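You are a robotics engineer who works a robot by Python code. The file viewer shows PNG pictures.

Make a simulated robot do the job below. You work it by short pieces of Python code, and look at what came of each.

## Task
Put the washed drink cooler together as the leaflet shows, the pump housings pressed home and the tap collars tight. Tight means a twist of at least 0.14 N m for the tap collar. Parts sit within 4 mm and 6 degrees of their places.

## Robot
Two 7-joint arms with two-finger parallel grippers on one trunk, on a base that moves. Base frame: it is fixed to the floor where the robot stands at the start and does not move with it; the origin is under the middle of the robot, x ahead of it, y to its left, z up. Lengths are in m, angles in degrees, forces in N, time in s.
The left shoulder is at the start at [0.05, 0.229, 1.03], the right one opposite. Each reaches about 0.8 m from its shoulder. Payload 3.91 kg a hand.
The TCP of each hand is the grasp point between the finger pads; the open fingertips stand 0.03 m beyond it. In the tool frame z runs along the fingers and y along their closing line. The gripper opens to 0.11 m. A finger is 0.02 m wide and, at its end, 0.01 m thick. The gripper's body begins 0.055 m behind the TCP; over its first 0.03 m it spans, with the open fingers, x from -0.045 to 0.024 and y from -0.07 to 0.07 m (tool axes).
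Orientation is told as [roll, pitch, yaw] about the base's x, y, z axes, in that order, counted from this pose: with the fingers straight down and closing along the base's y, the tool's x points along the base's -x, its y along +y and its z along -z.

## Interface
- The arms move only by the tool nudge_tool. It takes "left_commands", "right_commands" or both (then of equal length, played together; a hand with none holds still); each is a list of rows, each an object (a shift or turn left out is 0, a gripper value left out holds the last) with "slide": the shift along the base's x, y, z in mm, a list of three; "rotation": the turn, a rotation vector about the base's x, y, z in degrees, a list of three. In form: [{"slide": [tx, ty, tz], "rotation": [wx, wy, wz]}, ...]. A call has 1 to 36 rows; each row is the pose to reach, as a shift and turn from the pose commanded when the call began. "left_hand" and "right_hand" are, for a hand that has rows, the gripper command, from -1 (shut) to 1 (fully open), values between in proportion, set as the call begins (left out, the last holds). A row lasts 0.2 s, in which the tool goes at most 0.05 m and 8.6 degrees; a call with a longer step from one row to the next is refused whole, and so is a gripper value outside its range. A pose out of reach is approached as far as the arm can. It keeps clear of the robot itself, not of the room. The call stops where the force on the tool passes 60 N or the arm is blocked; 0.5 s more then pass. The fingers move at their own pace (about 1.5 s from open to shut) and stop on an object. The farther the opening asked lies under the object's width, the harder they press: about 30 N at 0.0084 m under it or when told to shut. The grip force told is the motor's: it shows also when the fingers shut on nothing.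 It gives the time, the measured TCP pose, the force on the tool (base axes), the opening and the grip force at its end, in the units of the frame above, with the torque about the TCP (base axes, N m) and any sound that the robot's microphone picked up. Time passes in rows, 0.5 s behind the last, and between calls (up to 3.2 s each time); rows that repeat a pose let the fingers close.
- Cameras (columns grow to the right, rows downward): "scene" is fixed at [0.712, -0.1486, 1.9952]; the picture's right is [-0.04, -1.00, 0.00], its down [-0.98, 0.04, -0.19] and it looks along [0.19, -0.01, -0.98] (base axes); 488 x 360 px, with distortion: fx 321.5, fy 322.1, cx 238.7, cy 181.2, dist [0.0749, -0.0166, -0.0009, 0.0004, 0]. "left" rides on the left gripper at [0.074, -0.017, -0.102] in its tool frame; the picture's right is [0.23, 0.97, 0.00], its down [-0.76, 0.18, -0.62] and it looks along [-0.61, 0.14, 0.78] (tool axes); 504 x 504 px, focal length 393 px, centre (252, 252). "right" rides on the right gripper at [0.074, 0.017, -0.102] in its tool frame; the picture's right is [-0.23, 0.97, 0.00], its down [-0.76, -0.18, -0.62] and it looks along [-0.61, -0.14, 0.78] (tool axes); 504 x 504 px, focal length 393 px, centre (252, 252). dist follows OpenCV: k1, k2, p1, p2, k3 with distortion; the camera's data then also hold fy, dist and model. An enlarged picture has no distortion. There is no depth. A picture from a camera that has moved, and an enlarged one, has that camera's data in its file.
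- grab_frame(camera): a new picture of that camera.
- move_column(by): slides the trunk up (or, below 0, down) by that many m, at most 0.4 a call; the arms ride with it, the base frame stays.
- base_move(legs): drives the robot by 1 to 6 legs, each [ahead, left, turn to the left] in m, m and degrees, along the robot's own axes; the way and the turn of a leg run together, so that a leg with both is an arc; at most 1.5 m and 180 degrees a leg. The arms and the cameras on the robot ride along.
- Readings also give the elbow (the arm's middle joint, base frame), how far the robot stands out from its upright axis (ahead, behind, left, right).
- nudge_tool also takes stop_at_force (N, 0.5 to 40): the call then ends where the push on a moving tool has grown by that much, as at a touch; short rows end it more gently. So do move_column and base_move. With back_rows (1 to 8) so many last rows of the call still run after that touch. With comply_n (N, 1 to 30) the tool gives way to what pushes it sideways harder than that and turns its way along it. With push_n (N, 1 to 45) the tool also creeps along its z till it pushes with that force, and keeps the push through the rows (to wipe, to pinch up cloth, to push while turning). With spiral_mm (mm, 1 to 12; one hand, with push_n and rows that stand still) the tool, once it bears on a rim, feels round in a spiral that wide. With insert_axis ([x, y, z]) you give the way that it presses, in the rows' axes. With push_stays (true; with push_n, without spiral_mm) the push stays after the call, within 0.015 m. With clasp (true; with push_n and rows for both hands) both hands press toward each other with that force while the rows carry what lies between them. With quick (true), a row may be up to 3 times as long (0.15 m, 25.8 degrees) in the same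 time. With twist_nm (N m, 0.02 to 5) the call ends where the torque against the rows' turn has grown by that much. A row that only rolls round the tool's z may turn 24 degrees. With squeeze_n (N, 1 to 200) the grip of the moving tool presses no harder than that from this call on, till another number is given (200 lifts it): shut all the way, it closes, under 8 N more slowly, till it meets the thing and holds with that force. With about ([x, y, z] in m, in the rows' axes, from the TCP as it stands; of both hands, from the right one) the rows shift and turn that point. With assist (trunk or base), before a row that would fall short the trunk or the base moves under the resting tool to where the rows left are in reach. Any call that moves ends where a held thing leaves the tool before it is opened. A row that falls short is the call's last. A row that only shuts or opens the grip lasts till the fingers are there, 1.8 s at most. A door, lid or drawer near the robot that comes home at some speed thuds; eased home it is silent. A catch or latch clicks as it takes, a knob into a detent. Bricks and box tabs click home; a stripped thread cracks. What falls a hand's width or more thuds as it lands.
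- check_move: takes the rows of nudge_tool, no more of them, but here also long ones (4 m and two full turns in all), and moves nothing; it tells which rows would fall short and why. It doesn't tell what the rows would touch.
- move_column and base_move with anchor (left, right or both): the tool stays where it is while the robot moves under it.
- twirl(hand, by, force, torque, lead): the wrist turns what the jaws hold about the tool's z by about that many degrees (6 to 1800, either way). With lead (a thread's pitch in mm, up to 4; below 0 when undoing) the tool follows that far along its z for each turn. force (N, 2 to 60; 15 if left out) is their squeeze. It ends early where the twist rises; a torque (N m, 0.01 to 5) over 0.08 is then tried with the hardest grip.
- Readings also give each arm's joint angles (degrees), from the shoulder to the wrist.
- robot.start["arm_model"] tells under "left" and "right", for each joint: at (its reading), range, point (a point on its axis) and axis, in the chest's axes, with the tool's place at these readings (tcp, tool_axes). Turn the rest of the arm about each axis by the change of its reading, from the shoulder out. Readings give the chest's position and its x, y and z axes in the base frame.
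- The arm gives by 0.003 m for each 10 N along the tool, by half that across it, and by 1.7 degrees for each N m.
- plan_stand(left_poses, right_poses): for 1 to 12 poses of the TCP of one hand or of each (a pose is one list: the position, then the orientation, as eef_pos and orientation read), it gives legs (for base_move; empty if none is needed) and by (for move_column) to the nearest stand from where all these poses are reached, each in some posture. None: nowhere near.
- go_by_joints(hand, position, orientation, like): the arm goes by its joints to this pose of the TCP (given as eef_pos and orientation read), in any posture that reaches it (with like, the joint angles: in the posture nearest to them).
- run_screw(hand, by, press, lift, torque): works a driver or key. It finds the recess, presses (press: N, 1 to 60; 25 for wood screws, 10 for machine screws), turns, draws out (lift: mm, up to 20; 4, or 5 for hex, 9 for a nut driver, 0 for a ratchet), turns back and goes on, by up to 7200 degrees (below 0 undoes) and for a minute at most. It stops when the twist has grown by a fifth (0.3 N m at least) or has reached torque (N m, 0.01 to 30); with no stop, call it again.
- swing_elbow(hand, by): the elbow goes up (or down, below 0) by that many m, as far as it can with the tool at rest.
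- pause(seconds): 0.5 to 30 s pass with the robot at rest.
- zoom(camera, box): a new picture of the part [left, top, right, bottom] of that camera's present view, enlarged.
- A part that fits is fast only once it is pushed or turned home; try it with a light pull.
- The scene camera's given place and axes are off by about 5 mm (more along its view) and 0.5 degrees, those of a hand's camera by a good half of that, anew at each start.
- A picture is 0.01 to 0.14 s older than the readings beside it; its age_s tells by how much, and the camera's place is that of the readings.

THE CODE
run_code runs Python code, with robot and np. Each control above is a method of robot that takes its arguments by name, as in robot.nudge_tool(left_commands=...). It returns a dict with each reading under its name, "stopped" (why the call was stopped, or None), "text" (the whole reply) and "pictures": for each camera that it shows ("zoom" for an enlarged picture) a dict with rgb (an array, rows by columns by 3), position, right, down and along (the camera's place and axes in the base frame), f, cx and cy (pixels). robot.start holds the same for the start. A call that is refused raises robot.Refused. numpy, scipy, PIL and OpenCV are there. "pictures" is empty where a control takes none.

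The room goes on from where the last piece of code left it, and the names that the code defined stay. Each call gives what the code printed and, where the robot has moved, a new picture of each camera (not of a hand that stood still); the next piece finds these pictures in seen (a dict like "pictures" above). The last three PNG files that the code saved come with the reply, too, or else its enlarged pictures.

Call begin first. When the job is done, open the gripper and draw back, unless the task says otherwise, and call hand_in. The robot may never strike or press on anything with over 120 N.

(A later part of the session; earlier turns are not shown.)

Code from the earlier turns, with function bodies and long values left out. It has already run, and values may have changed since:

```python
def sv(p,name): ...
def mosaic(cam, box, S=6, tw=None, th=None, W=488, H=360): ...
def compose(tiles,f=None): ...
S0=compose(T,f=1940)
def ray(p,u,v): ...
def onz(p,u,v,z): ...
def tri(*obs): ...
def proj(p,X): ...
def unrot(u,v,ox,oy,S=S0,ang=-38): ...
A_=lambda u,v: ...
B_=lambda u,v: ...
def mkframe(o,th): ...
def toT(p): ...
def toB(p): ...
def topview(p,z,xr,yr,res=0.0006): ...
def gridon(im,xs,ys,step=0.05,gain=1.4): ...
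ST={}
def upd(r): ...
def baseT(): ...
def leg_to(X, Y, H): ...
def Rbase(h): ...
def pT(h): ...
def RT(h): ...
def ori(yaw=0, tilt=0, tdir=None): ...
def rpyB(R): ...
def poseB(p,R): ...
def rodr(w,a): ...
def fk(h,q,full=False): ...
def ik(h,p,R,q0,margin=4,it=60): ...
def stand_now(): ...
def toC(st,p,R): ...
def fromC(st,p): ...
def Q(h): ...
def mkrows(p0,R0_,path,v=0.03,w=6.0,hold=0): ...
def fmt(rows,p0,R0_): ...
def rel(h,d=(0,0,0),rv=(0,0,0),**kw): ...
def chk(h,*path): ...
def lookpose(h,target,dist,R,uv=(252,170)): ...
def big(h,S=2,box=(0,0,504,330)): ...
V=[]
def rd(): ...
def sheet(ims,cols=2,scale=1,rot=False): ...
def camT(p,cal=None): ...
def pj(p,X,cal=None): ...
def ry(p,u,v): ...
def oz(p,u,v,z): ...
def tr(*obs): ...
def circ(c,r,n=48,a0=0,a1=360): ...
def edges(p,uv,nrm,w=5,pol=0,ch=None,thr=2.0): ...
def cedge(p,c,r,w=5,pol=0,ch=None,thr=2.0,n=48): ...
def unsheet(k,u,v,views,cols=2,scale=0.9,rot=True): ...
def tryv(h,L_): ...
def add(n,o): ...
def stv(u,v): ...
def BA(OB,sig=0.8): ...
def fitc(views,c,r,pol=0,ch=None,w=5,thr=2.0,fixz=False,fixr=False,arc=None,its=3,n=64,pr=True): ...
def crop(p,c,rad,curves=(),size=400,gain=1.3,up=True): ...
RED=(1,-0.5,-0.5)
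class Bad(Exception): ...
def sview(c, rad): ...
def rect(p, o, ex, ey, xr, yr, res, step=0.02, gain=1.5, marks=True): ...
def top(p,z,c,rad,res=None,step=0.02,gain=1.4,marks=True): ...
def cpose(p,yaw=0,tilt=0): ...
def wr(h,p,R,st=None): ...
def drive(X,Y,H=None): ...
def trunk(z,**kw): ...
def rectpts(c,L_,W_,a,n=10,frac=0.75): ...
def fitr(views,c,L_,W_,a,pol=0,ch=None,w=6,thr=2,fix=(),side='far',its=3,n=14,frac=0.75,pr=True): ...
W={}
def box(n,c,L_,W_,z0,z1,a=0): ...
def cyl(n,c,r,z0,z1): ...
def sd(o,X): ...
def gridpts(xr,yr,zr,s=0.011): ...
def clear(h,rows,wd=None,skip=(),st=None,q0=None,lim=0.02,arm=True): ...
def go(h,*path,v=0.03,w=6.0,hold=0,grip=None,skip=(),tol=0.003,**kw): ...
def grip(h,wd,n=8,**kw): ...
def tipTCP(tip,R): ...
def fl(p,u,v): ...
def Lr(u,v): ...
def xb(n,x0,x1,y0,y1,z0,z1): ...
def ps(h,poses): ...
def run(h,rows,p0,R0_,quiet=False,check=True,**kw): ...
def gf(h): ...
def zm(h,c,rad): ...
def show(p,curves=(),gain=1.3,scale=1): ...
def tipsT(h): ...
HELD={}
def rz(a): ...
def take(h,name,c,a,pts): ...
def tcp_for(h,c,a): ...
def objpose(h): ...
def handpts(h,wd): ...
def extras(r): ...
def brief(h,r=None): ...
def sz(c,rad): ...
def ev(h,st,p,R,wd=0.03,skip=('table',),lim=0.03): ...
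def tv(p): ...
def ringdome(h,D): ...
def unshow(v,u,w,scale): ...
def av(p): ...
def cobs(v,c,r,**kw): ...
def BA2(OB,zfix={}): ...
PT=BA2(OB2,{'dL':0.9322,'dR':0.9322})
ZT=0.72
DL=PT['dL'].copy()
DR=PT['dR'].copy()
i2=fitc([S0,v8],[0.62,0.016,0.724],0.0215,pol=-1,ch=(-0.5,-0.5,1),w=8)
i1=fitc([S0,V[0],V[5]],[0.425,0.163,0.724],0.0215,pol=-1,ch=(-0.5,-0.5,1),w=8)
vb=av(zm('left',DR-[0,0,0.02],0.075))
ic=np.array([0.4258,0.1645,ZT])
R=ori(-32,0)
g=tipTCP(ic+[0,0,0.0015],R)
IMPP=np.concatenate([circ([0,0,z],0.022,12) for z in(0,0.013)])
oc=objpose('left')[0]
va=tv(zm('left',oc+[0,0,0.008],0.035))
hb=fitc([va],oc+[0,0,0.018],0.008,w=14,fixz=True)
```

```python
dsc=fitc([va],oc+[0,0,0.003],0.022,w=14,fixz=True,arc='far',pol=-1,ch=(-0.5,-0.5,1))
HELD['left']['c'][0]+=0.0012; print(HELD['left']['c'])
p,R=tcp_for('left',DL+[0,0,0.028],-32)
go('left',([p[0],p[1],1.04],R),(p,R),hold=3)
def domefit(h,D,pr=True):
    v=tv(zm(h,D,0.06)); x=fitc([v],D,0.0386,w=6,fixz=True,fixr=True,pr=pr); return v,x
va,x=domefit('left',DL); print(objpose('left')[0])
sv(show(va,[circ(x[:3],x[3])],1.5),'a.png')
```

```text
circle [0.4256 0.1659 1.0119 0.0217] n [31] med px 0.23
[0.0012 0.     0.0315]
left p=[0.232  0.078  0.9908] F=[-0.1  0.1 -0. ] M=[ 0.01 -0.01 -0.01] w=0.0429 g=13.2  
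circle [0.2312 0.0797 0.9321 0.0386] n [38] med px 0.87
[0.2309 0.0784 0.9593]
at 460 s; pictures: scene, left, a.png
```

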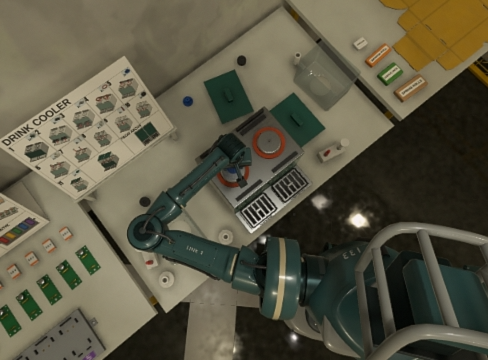

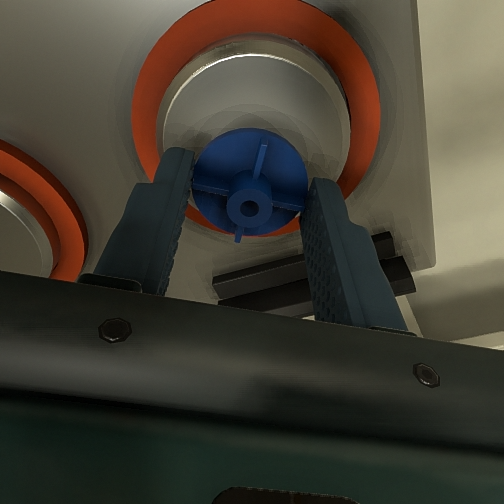

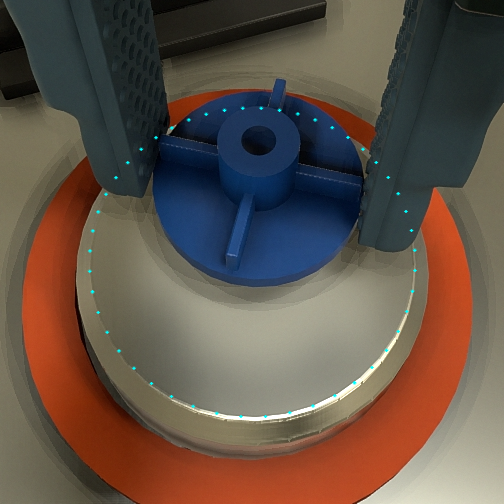

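```python
p0=pT('left'); d=np.array([0.0002,0.0009,0])
r=go('left',(p0+d,None),(p0+d-[0,0,0.033],None),v=0.002,stop_at_force=2.5,skip='all'); print(objpose('left')[0])
va=tv(zm('left',objpose('left')[0]+[0,0,0.008],0.04)); sv(show(va,gain=1.5),'a.png')
```

```text
left p=[0.2331 0.0805 0.9626] F=[-0.   0.3 -0.1] M=[-0.02 -0.03  0.  ] w=0.0429 g=13.4 STOP stopped in row 18 (left hand): the force on the tool changed by as much as was asked 
[0.2321 0.0809 0.9311]
at 464 s; pictures: scene, left, a.png
```

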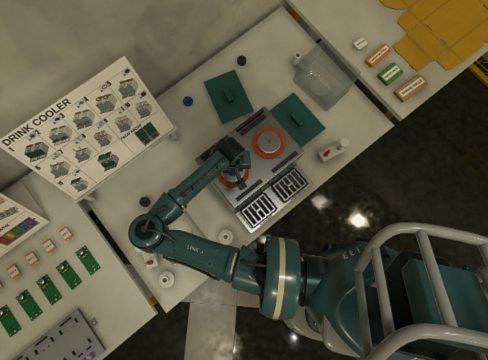

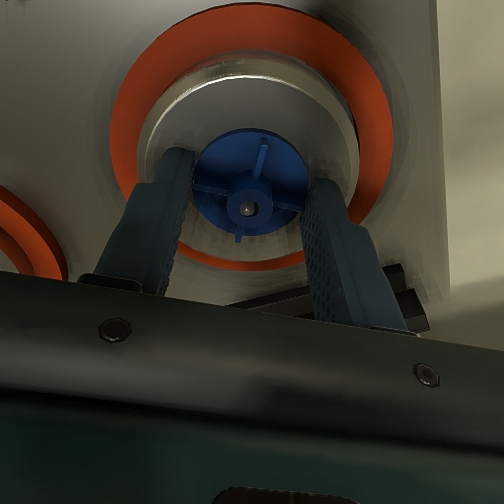

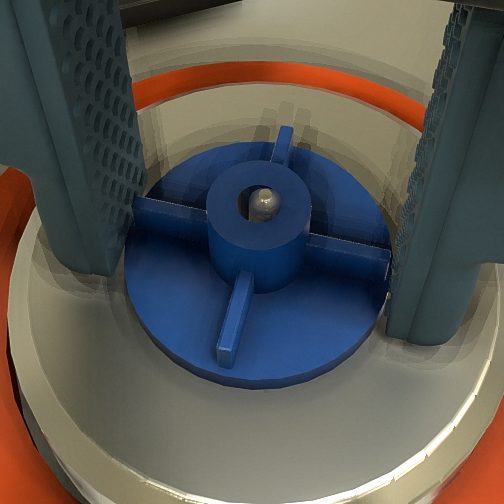

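```python
grip('left',0.06); HELD.pop('left'); cyl('impL',DL,0.022,0.93,0.951)
rel('left',(0,0,0.05),skip='all',v=0.015)
go('left',([0.232,0.079,1.08],None),([0.27,0.12,1.17],ori(-10,28)))
drive(-0.31,0.05); trunk(1.11); drive(-0.31,0.05,-70); drive(-0.255,0.05)
ic=np.array([*i2[:2],ZT]); cyl('imp2',ic,0.022,ZT,0.738); R=ori(-17,28); g=tipTCP(ic+[0,0,0.006],R); print(clear('left',[(g,R)]),wr('left',g,R))
go('left',([0.52,0.0,1.06],R),(g+[-0.03,0,0.18],R),(g+[-0.01,0,0.05],R),hold=2); print(Q('left'),toT(ST['left_elbow']))
va=tv(zm('left',ic+[0,0,0.008],0.035))
hb=fitc([va],ic+[0,0,0.018],0.008,w=20,fixz=True); hb=fitc([va,S0],hb[:3],0.008,w=5)
sv(sheet([show(va,[circ(hb[:3],0.008,24)],gain=1.6),top(va,0.733,ic,0.03,step=0.01,gain=1.6)],2),'a.png')
```

```text
left p=[0.233  0.0806 0.9626] F=[ 0.2 -0.  -0.1] M=[ 0.02 -0.04 -0.04] w=0.0601 g=0.1  
left p=[0.2328 0.0793 1.0135] F=[0.6 0.5 0.5] M=[0.01 0.01 0.02] w=0.0601 g=0.0  
left p=[0.2716 0.1193 1.1705] F=[ 0.8 -0.3 -0.4] M=[ 0.01 -0.01  0.  ] w=0.0601 g=0.0  
stand [ -0.308   0.047 -44.78    1.213]
chest 1.1116
stand [ -0.31    0.048 -70.58    1.112]
stand [ -0.252   0.051 -70.48    1.112]
{('fing', 'table'): 0.0013, ('fing', 'imp2'): 0.0081} (0.579, -0.192)
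left p=[0.6012 0.0211 0.802 ] F=[ 0.3  0.2 -0.5] M=[ 0.   -0.01 -0.01] w=0.0601 g=0.0  
[ 63.7  91.  -97.1  56.3  99.3 -36.1  21.2] [0.2733 0.1693 1.0986]
circle [0.625  0.0168 0.738  0.0079] n [62] med px 0.2
circle [0.6242 0.0169 0.7386 0.0078] n [62, 64] med px 0.21
at 480 s; pictures: scene, right, left, a.png
```

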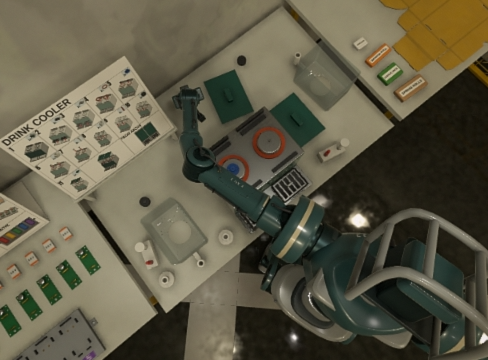

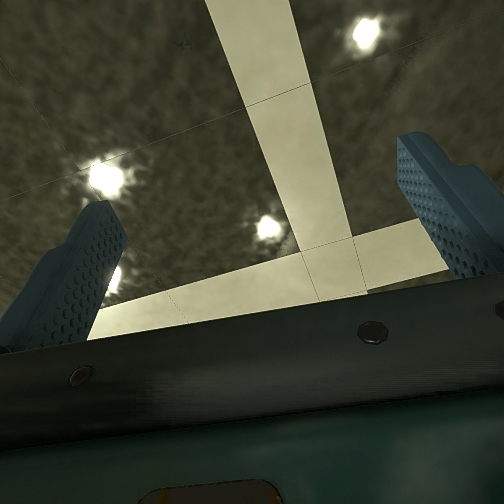

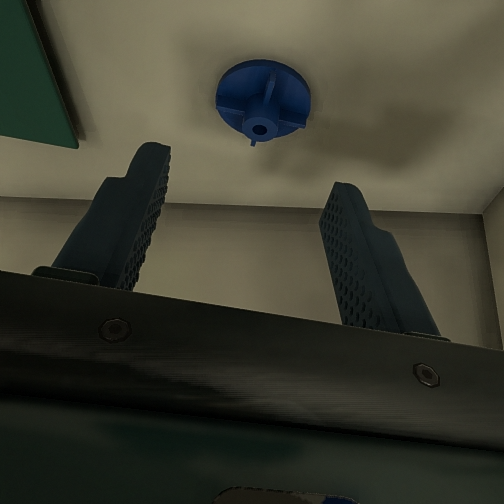

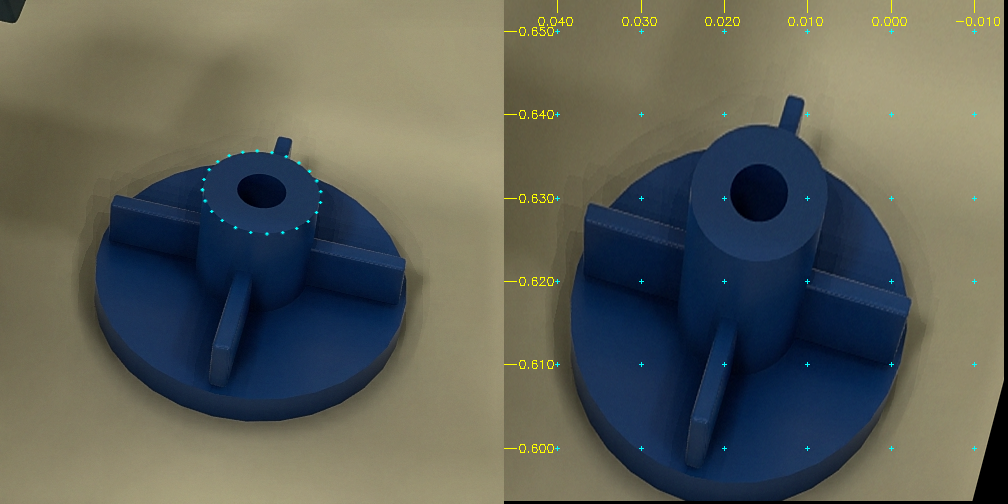

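```python
ic=np.array([0.6245,0.0169,ZT]); R=ori(-16,28); g=tipTCP(ic+rz(-16)@[0.0065,0,0.0047],R)
r=go('left',(g+[0,0,0.02],R),(g-[0,0,0.005],R),v=0.003,stop_at_force=3,skip=('imp2','table')); print('tip',tipsT('left')[:,2].min())
rel('left',(0,0,0.0006),skip='all',quiet=True)
grip('left',0,squeeze_n=15)
HELD['left']=dict(n='imp2',c=R.T@(ic-g-[0,0,0.0006]),R=R.T@rz(-16),pts=IMPP); W.pop('imp2')
rel('left',(0,0,0.03),skip='all',v=0.01,hold=4)
oc=objpose('left')[0]; va=tv(zm('left',oc+[0,0,0.008],0.035)); print(oc)
hb=fitc([va],oc+[0,0,0.018],0.0079,w=14,fixr=True); dsc=fitc([va],oc+[0,0,0.004],0.0217,w=14,fixz=True,arc='far',pol=-1,ch=(-0.5,-0.5,1))
sv(show(va,[circ(oc+[0,0,0.018],0.008,24),circ(oc+[0,0,0.018],0.0032,12),circ(oc+[0,0,0.004],0.0217)],gain=1.5),'a.png')
```

```text
left p=[0.6163 0.0199 0.7519] F=[ 0.1 -0.6  1.6] M=[ 0.01  0.   -0.01] w=0.0601 g=0.2 STOP stopped in row 21 (left hand): the force on the tool changed by as much as was asked 
tip 0.7205970600483413
left p=[0.6162 0.0197 0.7519] F=[-0.1  0.1 -0.1] M=[ 0.02 -0.02  0.02] w=0.043 g=14.9  
left p=[0.6161 0.0196 0.7804] F=[ 0.2 -0.   0. ] M=[ 0.    0.   -0.01] w=0.043 g=14.5  
[0.6233 0.0177 0.7486]
circle [0.6257 0.0172 0.7661 0.0079] n [63] med px 0.02
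circle [0.6254 0.0172 0.7526 0.0215] n [19] med px 0.14
at 489 s; pictures: scene, left, a.png
```

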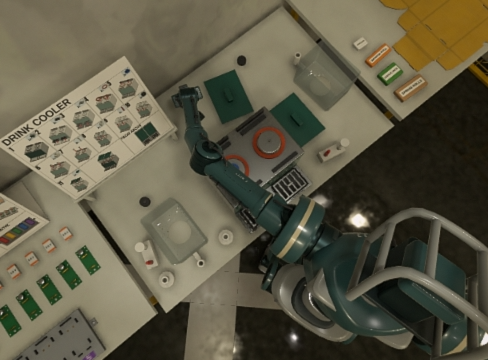

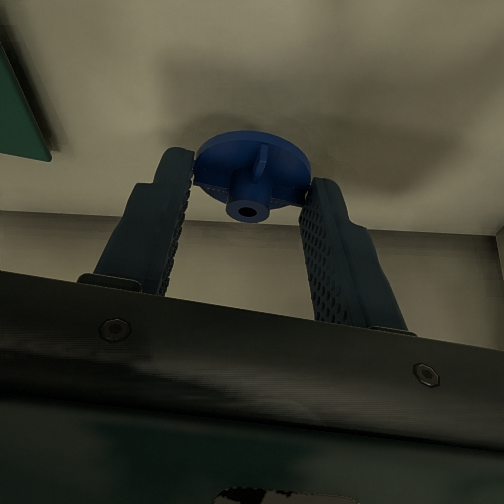

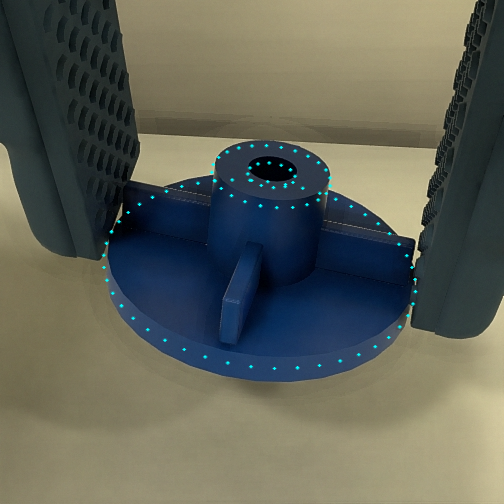

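```python
HELD['left']['c']+=RT('left').T@np.array([0.0018,-0.0005,0])
go('left',(pT('left')+[-0.02,0,0.14],None),([0.52,0.0,1.06],None),([0.24,-0.2,1.07],ori(-60,28)),skip=('table',))
drive(-0.32,0.0); trunk(1.17); drive(-0.32,-0.2,0)
p,R=tcp_for('left',DR+[0,0,0.04],0); print(pT('left'),p,wr('left',p,R))
go('left',([p[0],p[1],1.05],R),(p,R),hold=3)
oc=objpose('left')[0]; va=tv(zm('left',DR+[0,0,0.025],0.05)); print(oc)
hb=fitc([va],oc+[0,0,0.018],0.0079,w=8,fixr=True); x=fitc([va],DR,0.0386,w=8,fixr=True); x=fitc([va],DR,0.0386,w=8,fixr=True,fixz=True)
sv(show(va,[circ(oc+[0,0,0.018],0.008,24),circ(x[:3],x[3]),DR+np.outer(np.linspace(0,0.022,4),[0,0,1])],1.5,1.5),'a.png')
```

```text
left p=[ 0.2395 -0.2001  1.0707] F=[ 0.  -0.1  0.2] M=[ 0.02 -0.    0.02] w=0.043 g=14.3  
stand [ -0.325  -0.001 -70.48    1.115]
chest 1.1657
stand [-0.318 -0.2    0.02   1.166]
[0.0826 0.1835 1.1257] [ 0.2232 -0.0804  1.0041] (0.417, 0.006)
left p=[ 0.2229 -0.0821  1.0058] F=[ 0.   0.3 -0.3] M=[0.03 0.02 0.02] w=0.043 g=14.5  
[ 0.2323 -0.0821  0.974 ]
circle [ 0.2324 -0.0819  0.9918  0.0079] n [61] med px 0.24
circle [ 0.2327 -0.0806  0.9322  0.0386] n [38] med px 0.25
circle [ 0.2326 -0.0807  0.9323  0.0386] n [38] med px 0.32
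at 506 s; pictures: scene, right, left, a.png
```

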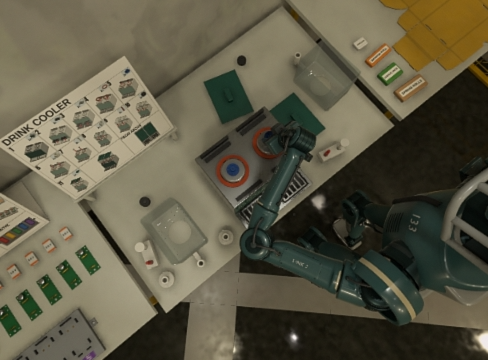

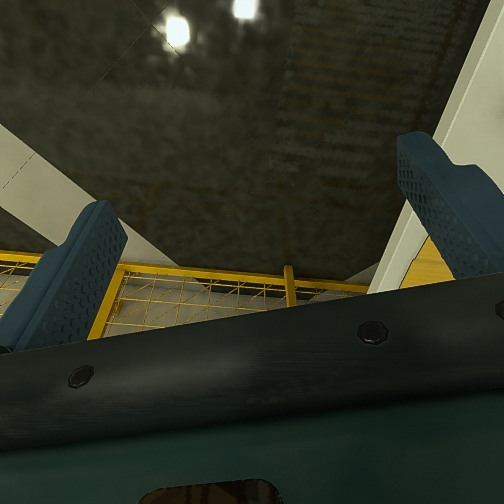

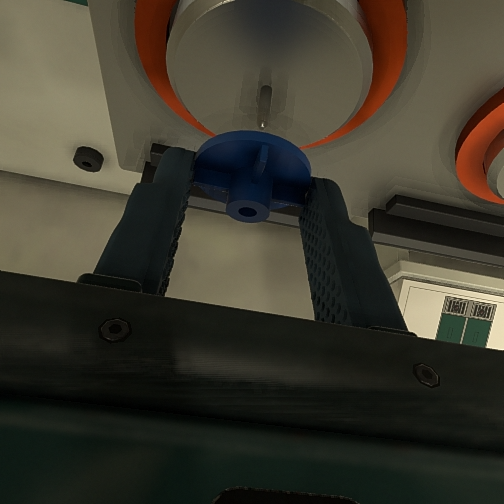

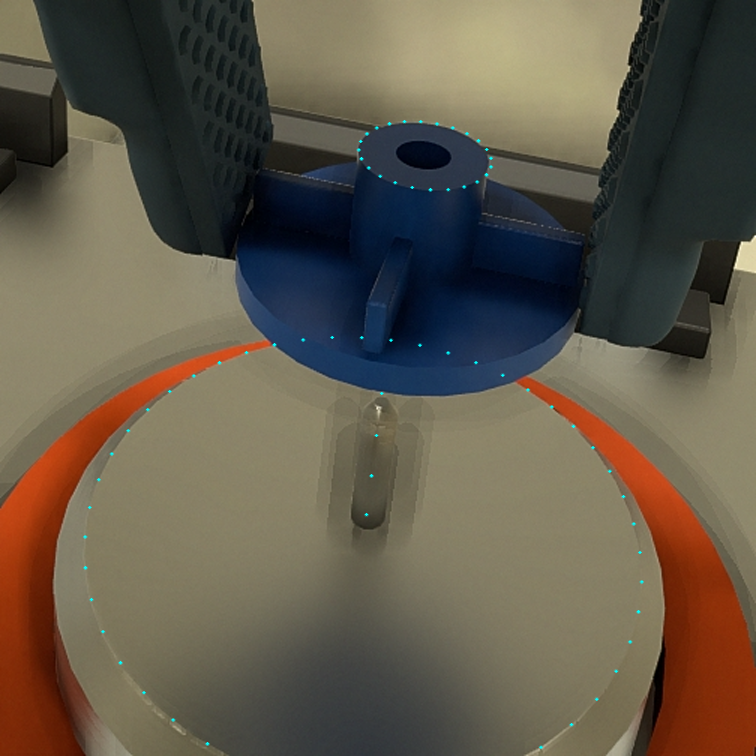

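```python
p0=pT('left'); d=np.array([0.0002,0.0013,0])
rel('left',d-[0,0,0.014],v=0.005,skip='all',hold=1)
r=rel('left',(0,0,-0.033),v=0.002,stop_at_force=2.5,skip='all'); print(objpose('left')[0])
va=tv(zm('left',objpose('left')[0]+[0,0,0.008],0.04)); sv(show(va,gain=1.5),'a.png')
```

```text
left p=[ 0.2239 -0.0796  0.9914] F=[ 0.  -0.8 -0.1] M=[-0.02  0.02  0.03] w=0.043 g=13.9  
left p=[ 0.2236 -0.08    0.9621] F=[-1.  -0.3  0.2] M=[ 0.04 -0.02 -0.01] w=0.043 g=14.6 STOP stopped in row 16 (left hand): the force on the tool changed by as much as was asked 
[ 0.233  -0.0801  0.9303]
at 511 s; pictures: scene, left, a.png
```

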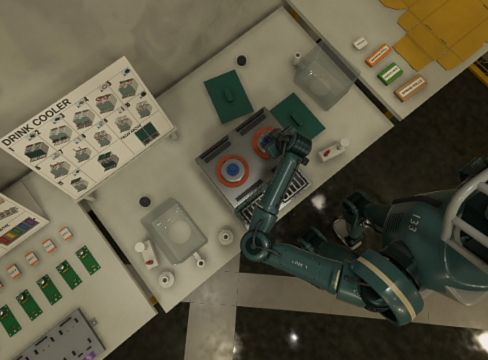

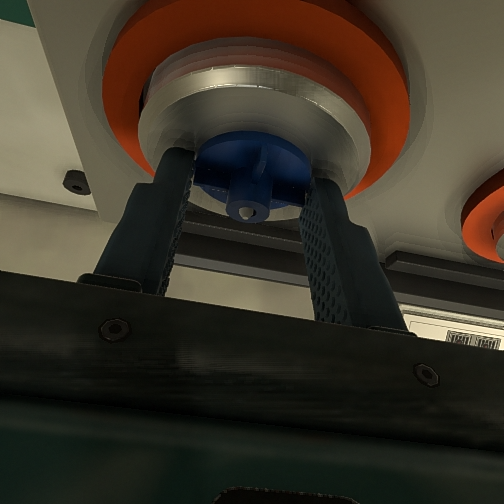

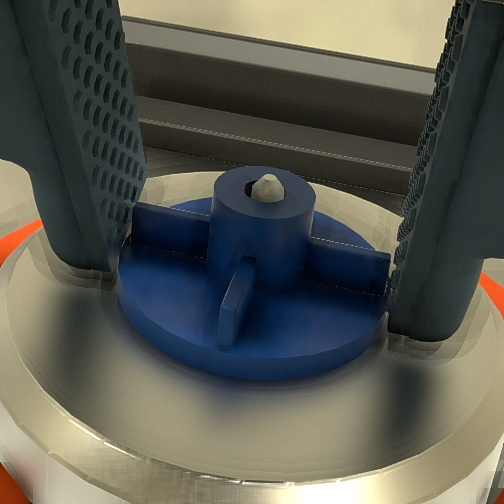

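```python
grip('left',0.06); HELD.pop('left'); cyl('impR',DR,0.022,0.93,0.951)
rel('left',(-0.005,0,0.05),skip='all',v=0.015)
go('left',([0.2,-0.05,1.07],None),([0.08,0.05,1.06],ori(0,0)))
drive(-0.32,0.0); trunk(1.2)
hc=np.array([*PT['HA'][:2],ZT]); R=ori(0,0)
go('left',([hc[0],hc[1],1.0],R),([hc[0],hc[1],0.85],R),hold=2)
va=tv(zm('left',hc+[0,0,0.03],0.05))
ho=fitc([va,V[0],V[1],V[3],V[5]],PT['HA'],0.0081,pol=1,w=6); hn=fitc([va,V[0],V[1],V[3],V[5]],PT['HA'],0.013,w=6,arc='far')
sv(show(va,[circ(ho[:3],ho[3],16),circ(hn[:3],hn[3],24),circ(hc+[0,0,0.032],0.029),circ(hc,0.029)],1.3,1.3),'a.png')
```

```text
left p=[ 0.2237 -0.08    0.9621] F=[-0.1  0.   0.2] M=[-0.03  0.03  0.02] w=0.0599 g=0.2  
left p=[ 0.2189 -0.0801  1.0132] F=[-0.8  0.5 -0.3] M=[ 0.   -0.01  0.  ] w=0.0599 g=0.0  
left p=[0.0794 0.0496 1.0599] F=[0.1 1.4 0.9] M=[ 0.01 -0.01 -0.06] w=0.0599 g=0.1  
stand [-0.319 -0.005  0.02   1.167]
chest 1.197
left p=[0.0785 0.2407 0.8496] F=[ 0.3  0.3 -0.3] M=[-0.02 -0.01  0.02] w=0.0599 g=0.1  
circle [0.0785 0.2392 0.7721 0.0082] n [11, 64, 54, 64, 64] med px 0.45
circle [0.0784 0.2399 0.7697 0.0139] n [24, 27, 27, 33, 24] med px 0.77
at 523 s; pictures: scene, right, left, a.png
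```

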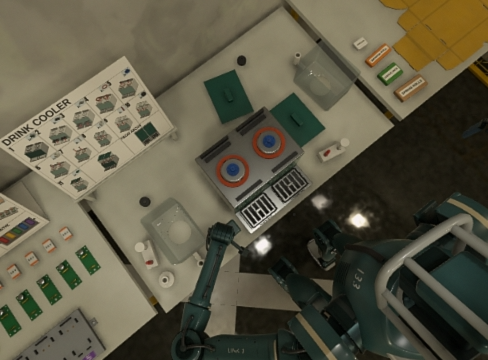

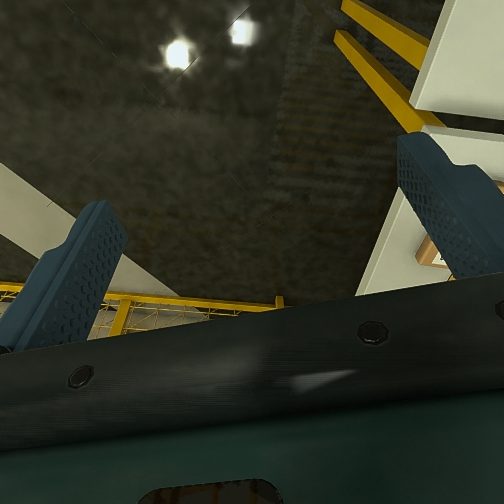

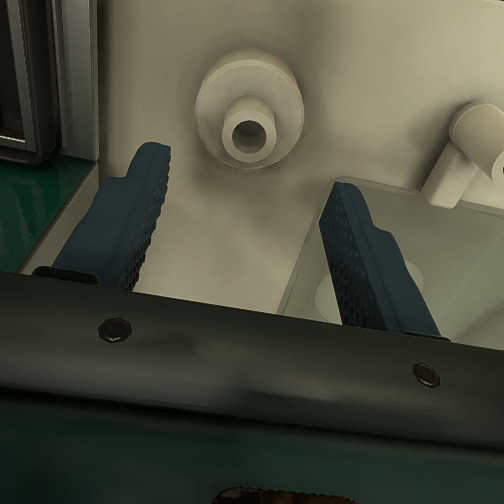

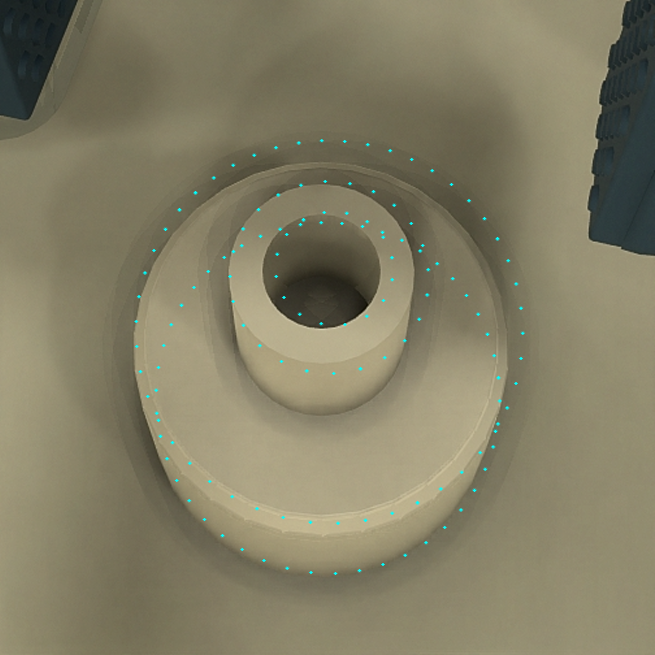

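```python
def pick_housing(name,hc,yaw=0):
    R=ori(yaw,0); va=tv(zm('left',[*hc[:2],0.765],0.04))
    ho=fitc([va],[*hc[:2],0.7712],0.0082,pol=1,w=22,fixz=True,fixr=True); ho=fitc([va],ho[:3],0.0082,pol=1,w=5,fixz=True)
    assert abs(ho[3]-0.0082)<0.0005 and np.hypot(*(ho[:2]-hc[:2]))<0.005
    go('left',([*ho[:2],0.80],R),v=0.012,grip=0.038,skip=(name,),hold=2)
    r=rel('left',(0,0,-0.03),v=0.003,stop_at_force=3,skip='all'); zt_=tipsT('left')[:,2].min(); print('tip',zt_)
    assert zt_<0.756
    grip('left',0,squeeze_n=30)
    HELD['left']=dict(n=name,c=np.array([0,0,0.03+zt_-ZT]),R=R.T@rz(yaw),pts=np.concatenate([circ([0,0,z],0.029,16) for z in(0,0.014,0.028)])); W.pop(name)
    rel('left',(0,0,0.03),skip='all',v=0.015,hold=2,quiet=True)
pick_housing('hA',hc)
go('left',(pT('left')+[0,0,0.24],None),skip=('table',))
p,R=tcp_for('left',DL+[0,0,0.032],0); print(p,wr('left',p,R))
go('left',([p[0],p[1],1.05],R),(p,R),hold=3)
oc=objpose('left')[0]; va=tv(zm('left',DL+[0,0,0.04],0.07)); print(oc)
ho=fitc([va],oc+[0,0,0.0512],0.0082,pol=1,w=8,fixr=True); x=fitc([va],DL,0.0386,w=6,fixr=True,fixz=True,arc='near')
sv(show(va,[circ(oc+[0,0,0.0512],0.0082,16),circ(oc,0.029),circ(x[:3],x[3])],1.3,1.3),'a.png')
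```

```text
circle [0.078  0.2409 0.7712 0.0082] n [64] med px 0.02
circle [0.078  0.2409 0.7712 0.0082] n [64] med px 0.01
near {('body', 'bowl1'): 0.0059}
left p=[0.0781 0.2403 0.8014] F=[ 0.1  0.1 -0.2] M=[-0.01 -0.    0.  ] w=0.038 g=0.0  
left p=[0.0781 0.2415 0.7793] F=[-0.5 -0.8  0.9] M=[-0.07  0.   -0.03] w=0.038 g=0.1 STOP stopped in row 10 (left hand): the force on the tool changed by as much as was asked 
tip 0.7492164529030558
left p=[0.078  0.2416 0.7794] F=[-0.1 -0.2  0.5] M=[-0.06  0.04  0.  ] w=0.0245 g=30.1  
left p=[0.0785 0.2407 1.0488] F=[-0.2  0.7 -0.2] M=[0.02 0.02 0.05] w=0.0245 g=30.5  
[0.2321 0.0791 1.0234] (0.522, 0.01)
left p=[0.232  0.0772 1.0238] F=[ 0.2  0.  -0.9] M=[-0.02 -0.02  0.02] w=0.0245 g=30.3  
[0.2322 0.077  0.9646]
circle [0.2312 0.0776 1.0153 0.0082] n [57] med px 0.22
circle [0.2314 0.0783 0.9321 0.0386] n [30] med px 0.9
at 535 s; pictures: scene, left, a.png
```

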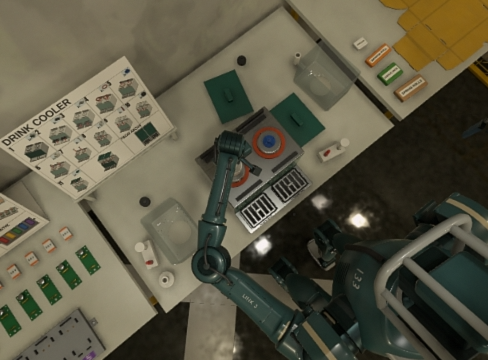

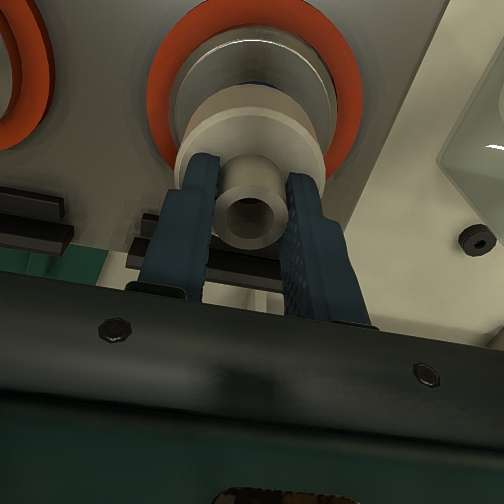

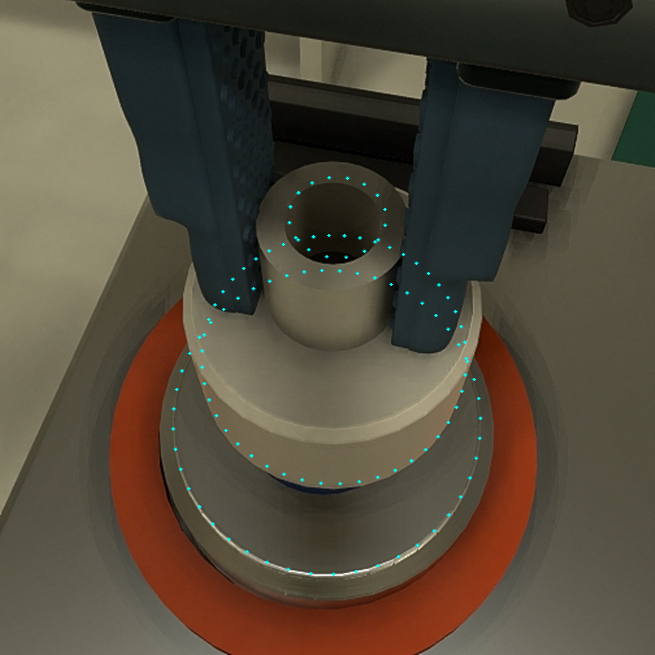

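```python
rel('left',(0.0002,0.0009,-0.006),v=0.005,skip='all',hold=1,quiet=True)
r=rel('left',(0,0,-0.033),v=0.002,stop_at_force=3,skip='all'); print(objpose('left')[0])
va=tv(zm('left',DL+[0,0,0.02],0.055)); oc=objpose('left')[0]; sv(show(va,[circ(oc,0.029)],gain=1.3),'a.png')
```

```text
left p=[0.2328 0.0788 0.9913] F=[0.6 1.3 0.6] M=[ 0.03  0.02 -0.05] w=0.0245 g=30.4 STOP stopped in row 16 (left hand): the force on the tool changed by as much as was asked ['heard: snap']
[0.2329 0.0787 0.9321]
at 539 s; pictures: scene, left, a.png
```

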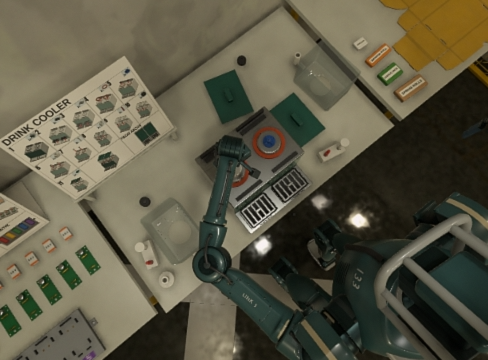

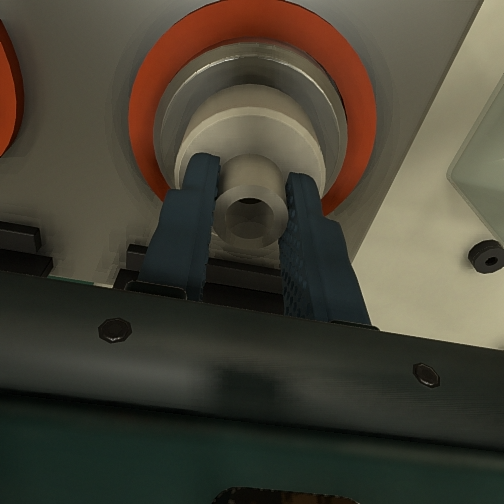

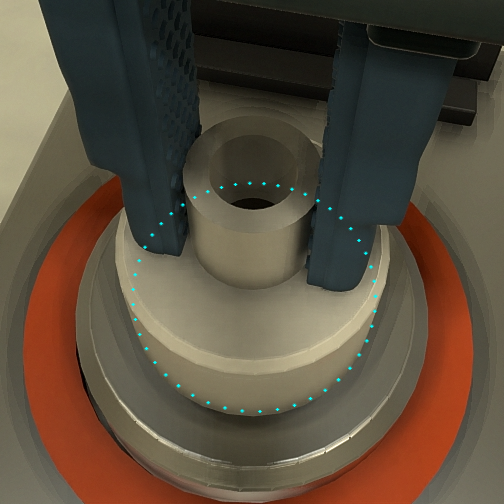

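```python
def still(h,n=5,**kw):
    r=upd(robot.nudge_tool(**{h+'_commands':[{}]*n},**kw)); brief(h); return r
z0=pT('left')[2]
r=rel('left',(0,0,-0.009),v=0.001,stop_at_force=20,skip='all')
still('left',3)
go('left',(pT('left')*[1,1,0]+[0,0,z0-0.0],None),v=0.002,skip='all',hold=3)
r=rel('left',(0,0,0.004),v=0.0005,stop_at_force=4,skip='all')
still('left',3)
```

```text
left p=[0.2328 0.0788 0.9913] F=[-0.3  1.2 15.7] M=[ 0.13  0.21 -0.08] w=0.0245 g=29.8  
left p=[0.2328 0.0788 0.9913] F=[-0.4  1.5 15.6] M=[ 0.12  0.2  -0.07] w=0.0245 g=29.9  
left p=[0.2328 0.0788 0.9913] F=[-0.4  1.8 15.8] M=[ 0.14  0.22 -0.04] w=0.0245 g=30.2  
left p=[0.2328 0.0788 0.9913] F=[-1.1 -0.1  8.2] M=[0.12 0.08 0.01] w=0.0245 g=30.2  
left p=[0.2328 0.0788 0.9913] F=[-1.5 -0.5  8.1] M=[0.08 0.11 0.01] w=0.0245 g=30.3
at 545 s; pictures: scene
```

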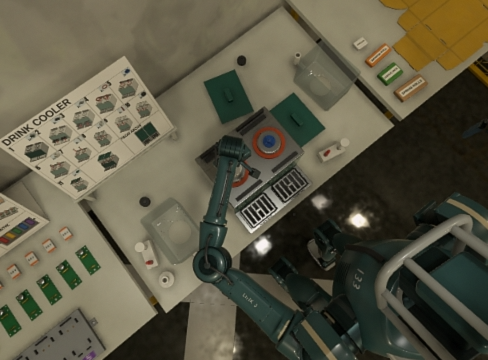

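```python
rel('left',(0,0,0.005),v=0.001,skip='all',hold=3)
rel('left',(0,0,0.003),v=0.0005,skip='all',hold=3)
```

```text
left p=[0.2328 0.0788 0.9913] F=[ 1.6 -3.6 -0.2] M=[ 0.08 -0.03 -0.02] w=0.0245 g=30.3  
left p=[0.2328 0.0788 0.9913] F=[ 1.6 -2.2 -6.9] M=[-0.01 -0.06 -0.05] w=0.0245 g=29.6
at 549 s; pictures: scene
```

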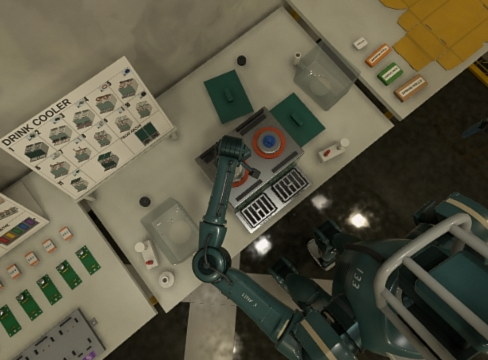

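```python
rel('left',(0,0,-0.003),v=0.001,skip='all',hold=1,quiet=True)
grip('left',0.045); HELD.pop('left'); cyl('hL',DL,0.029,0.93,0.961); cyl('hLn',DL,0.013,0.93,0.984)
rel('left',(0,0,0.06),skip='all',v=0.015)
go('left',([0.10,0.15,1.08],None),grip=0.06)
drive(-0.32,0.2)
hc=np.array([*PT['HB'][:2],ZT]); R=ori(0,0)
go('left',([hc[0],hc[1],1.05],R),([hc[0],hc[1],0.85],R),hold=2)
pick_housing('hB',hc)
go('left',(pT('left')+[0,0,0.26],None),([0.09,0.42,1.08],None),skip=('table',))
drive(-0.32,-0.16)
p,R=tcp_for('left',DR+[0,0,0.032],0); print(p,wr('left',p,R))
go('left',([0.1,0.0,1.08],R),([p[0],p[1],1.06],R),(p,R),hold=3)
oc=objpose('left')[0]; va=tv(zm('left',DR+[0,0,0.04],0.07)); print(oc)
ho=fitc([va],oc+[0,0,0.0512],0.0082,pol=1,w=8,fixr=True); x=fitc([va],DR,0.0386,w=6,fixr=True,fixz=True,arc='near')
sv(show(va,[circ(oc+[0,0,0.0512],0.0082,16),circ(oc,0.029),circ(x[:3],x[3])],1.3,1),'a.png')
```

```text
left p=[0.2318 0.0798 0.9913] F=[ 0.3 -0.4  0.1] M=[-0.03 -0.    0.07] w=0.0445 g=0.0  
left p=[0.2316 0.0801 1.0523] F=[ 0.4 -0.4  0.1] M=[-0.03 -0.02 -0.04] w=0.0445 g=0.0  
left p=[0.1    0.1502 1.0798] F=[-0.1 -0.3  0.4] M=[ 0.01  0.01 -0.04] w=0.0595 g=0.0  
stand [-0.319  0.199 -0.18   1.201]
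left p=[0.0959 0.5076 0.8497] F=[ 0.3 -0.3 -0.6] M=[ 0.01 -0.01  0.  ] w=0.0595 g=0.0  
circle [0.0952 0.508  0.7712 0.0082] n [64] med px 0.01
circle [0.0952 0.508  0.7712 0.0082] n [64] med px 0.02
left p=[0.0945 0.5084 0.8005] F=[ 0.3 -0.  -0.6] M=[-0.01  0.01  0.02] w=0.0376 g=0.1  
left p=[0.0947 0.509  0.7783] F=[0.2 0.7 0.8] M=[0.02 0.02 0.01] w=0.0376 g=0.0 STOP stopped in row 9 (left hand): the force on the tool changed by as much as was asked 
tip 0.748249825978171
left p=[0.094  0.508  0.7779] F=[-0.   0.2  0.5] M=[0.04 0.02 0.  ] w=0.0239 g=30.0  
left p=[0.0894 0.4197 1.0798] F=[ 0.  -0.5 -1.1] M=[ 0.01  0.   -0.01] w=0.024 g=30.2  
stand [-0.32  -0.157 -0.08   1.203]
[ 0.2327 -0.0804  1.0226] (0.525, 0.01)
left p=[ 0.2333 -0.0803  1.0223] F=[ 0.2 -0.1 -0.3] M=[ 0.02 -0.01  0.01] w=0.024 g=29.9  
[ 0.2333 -0.0803  0.9641]
circle [ 0.2342 -0.0799  1.0136  0.0082] n [60] med px 0.02
circle [ 0.2318 -0.0808  0.9323  0.0386] n [34] med px 0.57
at 577 s; pictures: scene, right, left, a.png
```

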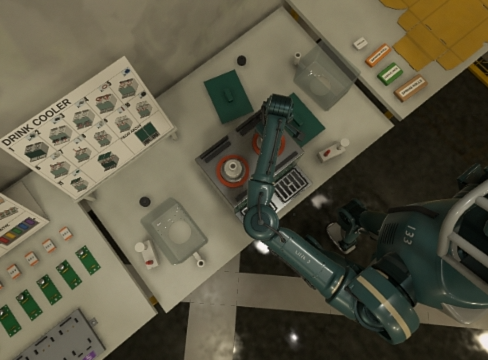

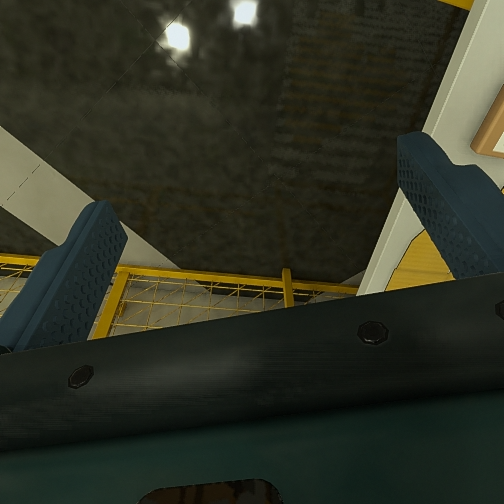

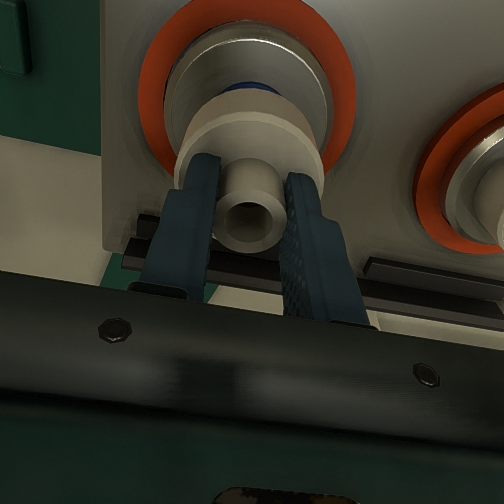

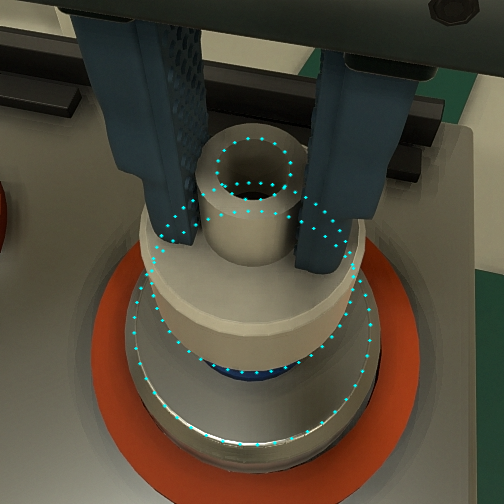

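```python
rel('left',(-0.0018,-0.0007,-0.006),v=0.005,skip='all',hold=1,quiet=True)
r=rel('left',(0,0,-0.033),v=0.002,stop_at_force=3,skip='all'); print(objpose('left')[0])
assert objpose('left')[0][2]<0.936
rel('left',(0,0,-0.008),v=0.001,skip='all',hold=3)
rel('left',(0,0,0.008),v=0.001,skip='all',hold=3)
rel('left',(0,0,0.003),v=0.0005,skip='all',hold=3)
rel('left',(0,0,-0.003),v=0.001,skip='all',hold=3)
```

```text
left p=[ 0.2322 -0.0822  0.9912] F=[1.  0.3 0.2] M=[-0.01  0.03  0.01] w=0.024 g=29.9 STOP stopped in row 16 (left hand): the force on the tool changed by as much as was asked ['heard: snap']
[ 0.2321 -0.0822  0.933 ]
left p=[ 0.2321 -0.0822  0.9912] F=[-0.3  1.5 14.8] M=[0.09 0.21 0.02] w=0.024 g=30.4  
left p=[ 0.2321 -0.0822  0.9912] F=[ 0.3 -0.2  0. ] M=[ 0.01 -0.04  0.04] w=0.024 g=30.2  
left p=[ 0.2322 -0.0822  0.9912] F=[-0.7 -0.4 -7.9] M=[-0.01 -0.01  0.03] w=0.024 g=29.7  
left p=[ 0.2322 -0.0822  0.9912] F=[-0.8  0.2 -1.2] M=[0.03 0.05 0.05] w=0.024 g=30.3
at 589 s; pictures: scene, left
```

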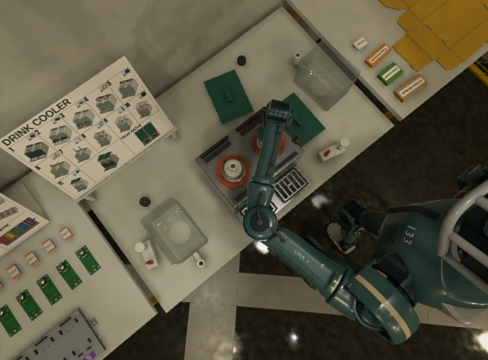

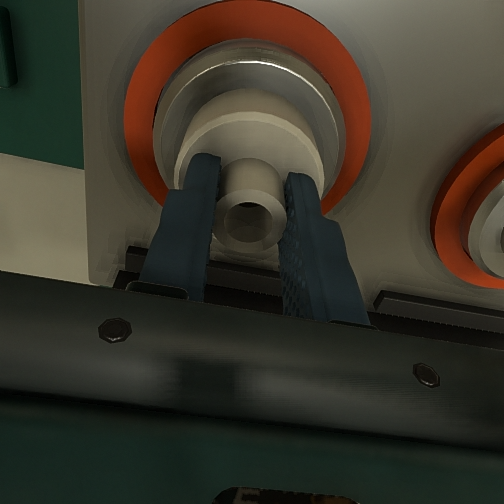

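```python
grip('left',0.045); HELD.pop('left'); cyl('hR',DR,0.029,0.93,0.961); cyl('hRn',DR,0.013,0.93,0.984)
rel('left',(0,0,0.06),skip='all',v=0.015,grip=0.08,hold=3)
vh=av(zm('left',DR+[0,0,0.05],0.03)); BR=fitc([vh],DR+[0,0,0.051],0.0082,pol=1,w=25,fixr=True,fixz=True); BR=fitc([vh],BR[:3],0.0082,pol=1,w=5,fixr=True)
go('left',([0.10,0.0,1.08],None))
drive(-0.32,-0.42)
tc=PT['TH2'].copy()
go('left',([0.02,-0.33,1.0],ori(0,15)),([0.01,-0.33,0.90],ori(0,25)),hold=2); va=av(zm('left',[*tc[:2],0.785],0.07))
go('left',([0.05,-0.30,0.95],ori(-60,15)),([0.075,-0.27,0.90],ori(-90,25)),hold=2); vb=av(zm('left',[*tc[:2],0.785],0.07))
th2=fitc([va,vb],tc,0.0169,w=8,arc='far')
sv(sheet([show(v,[circ(th2[:3],th2[3],24),th2[:3]-np.outer(np.arange(0,0.111,0.01),[0,0,1])],1.3,1.4) for v in(va,vb)]),'a.png')
```

```text
left p=[ 0.2324 -0.082   0.9912] F=[-0.1  0.  -0. ] M=[ 0.04 -0.    0.02] w=0.0451 g=0.1  
left p=[ 0.231  -0.0811  1.0516] F=[-0.2  0.1  0.2] M=[ 0.01 -0.02  0.02] w=0.0798 g=0.1  
circle [ 0.2326 -0.0815  0.9833  0.0082] n [64] med px 0.03
circle [ 0.2324 -0.0815  0.9838  0.0082] n [64] med px 0.0
left p=[ 0.0992 -0.0007  1.0793] F=[0.4 0.5 0.3] M=[-0.01  0.01  0.02] w=0.0798 g=0.0  
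stand [-0.321 -0.413 -0.08   1.204]
left p=[ 0.0092 -0.3304  0.8999] F=[ 0.4 -0.4 -0.1] M=[-0.01 -0.   -0.01] w=0.0798 g=0.0  
left p=[ 0.0764 -0.2679  0.901 ] F=[-0.   0.2  0.4] M=[-0.01 -0.06  0.03] w=0.0798 g=0.0  
circle [ 0.0734 -0.3288  0.8312  0.0164] n [19, 34] med px 0.4
at 604 s; pictures: scene, right, left, a.png
```

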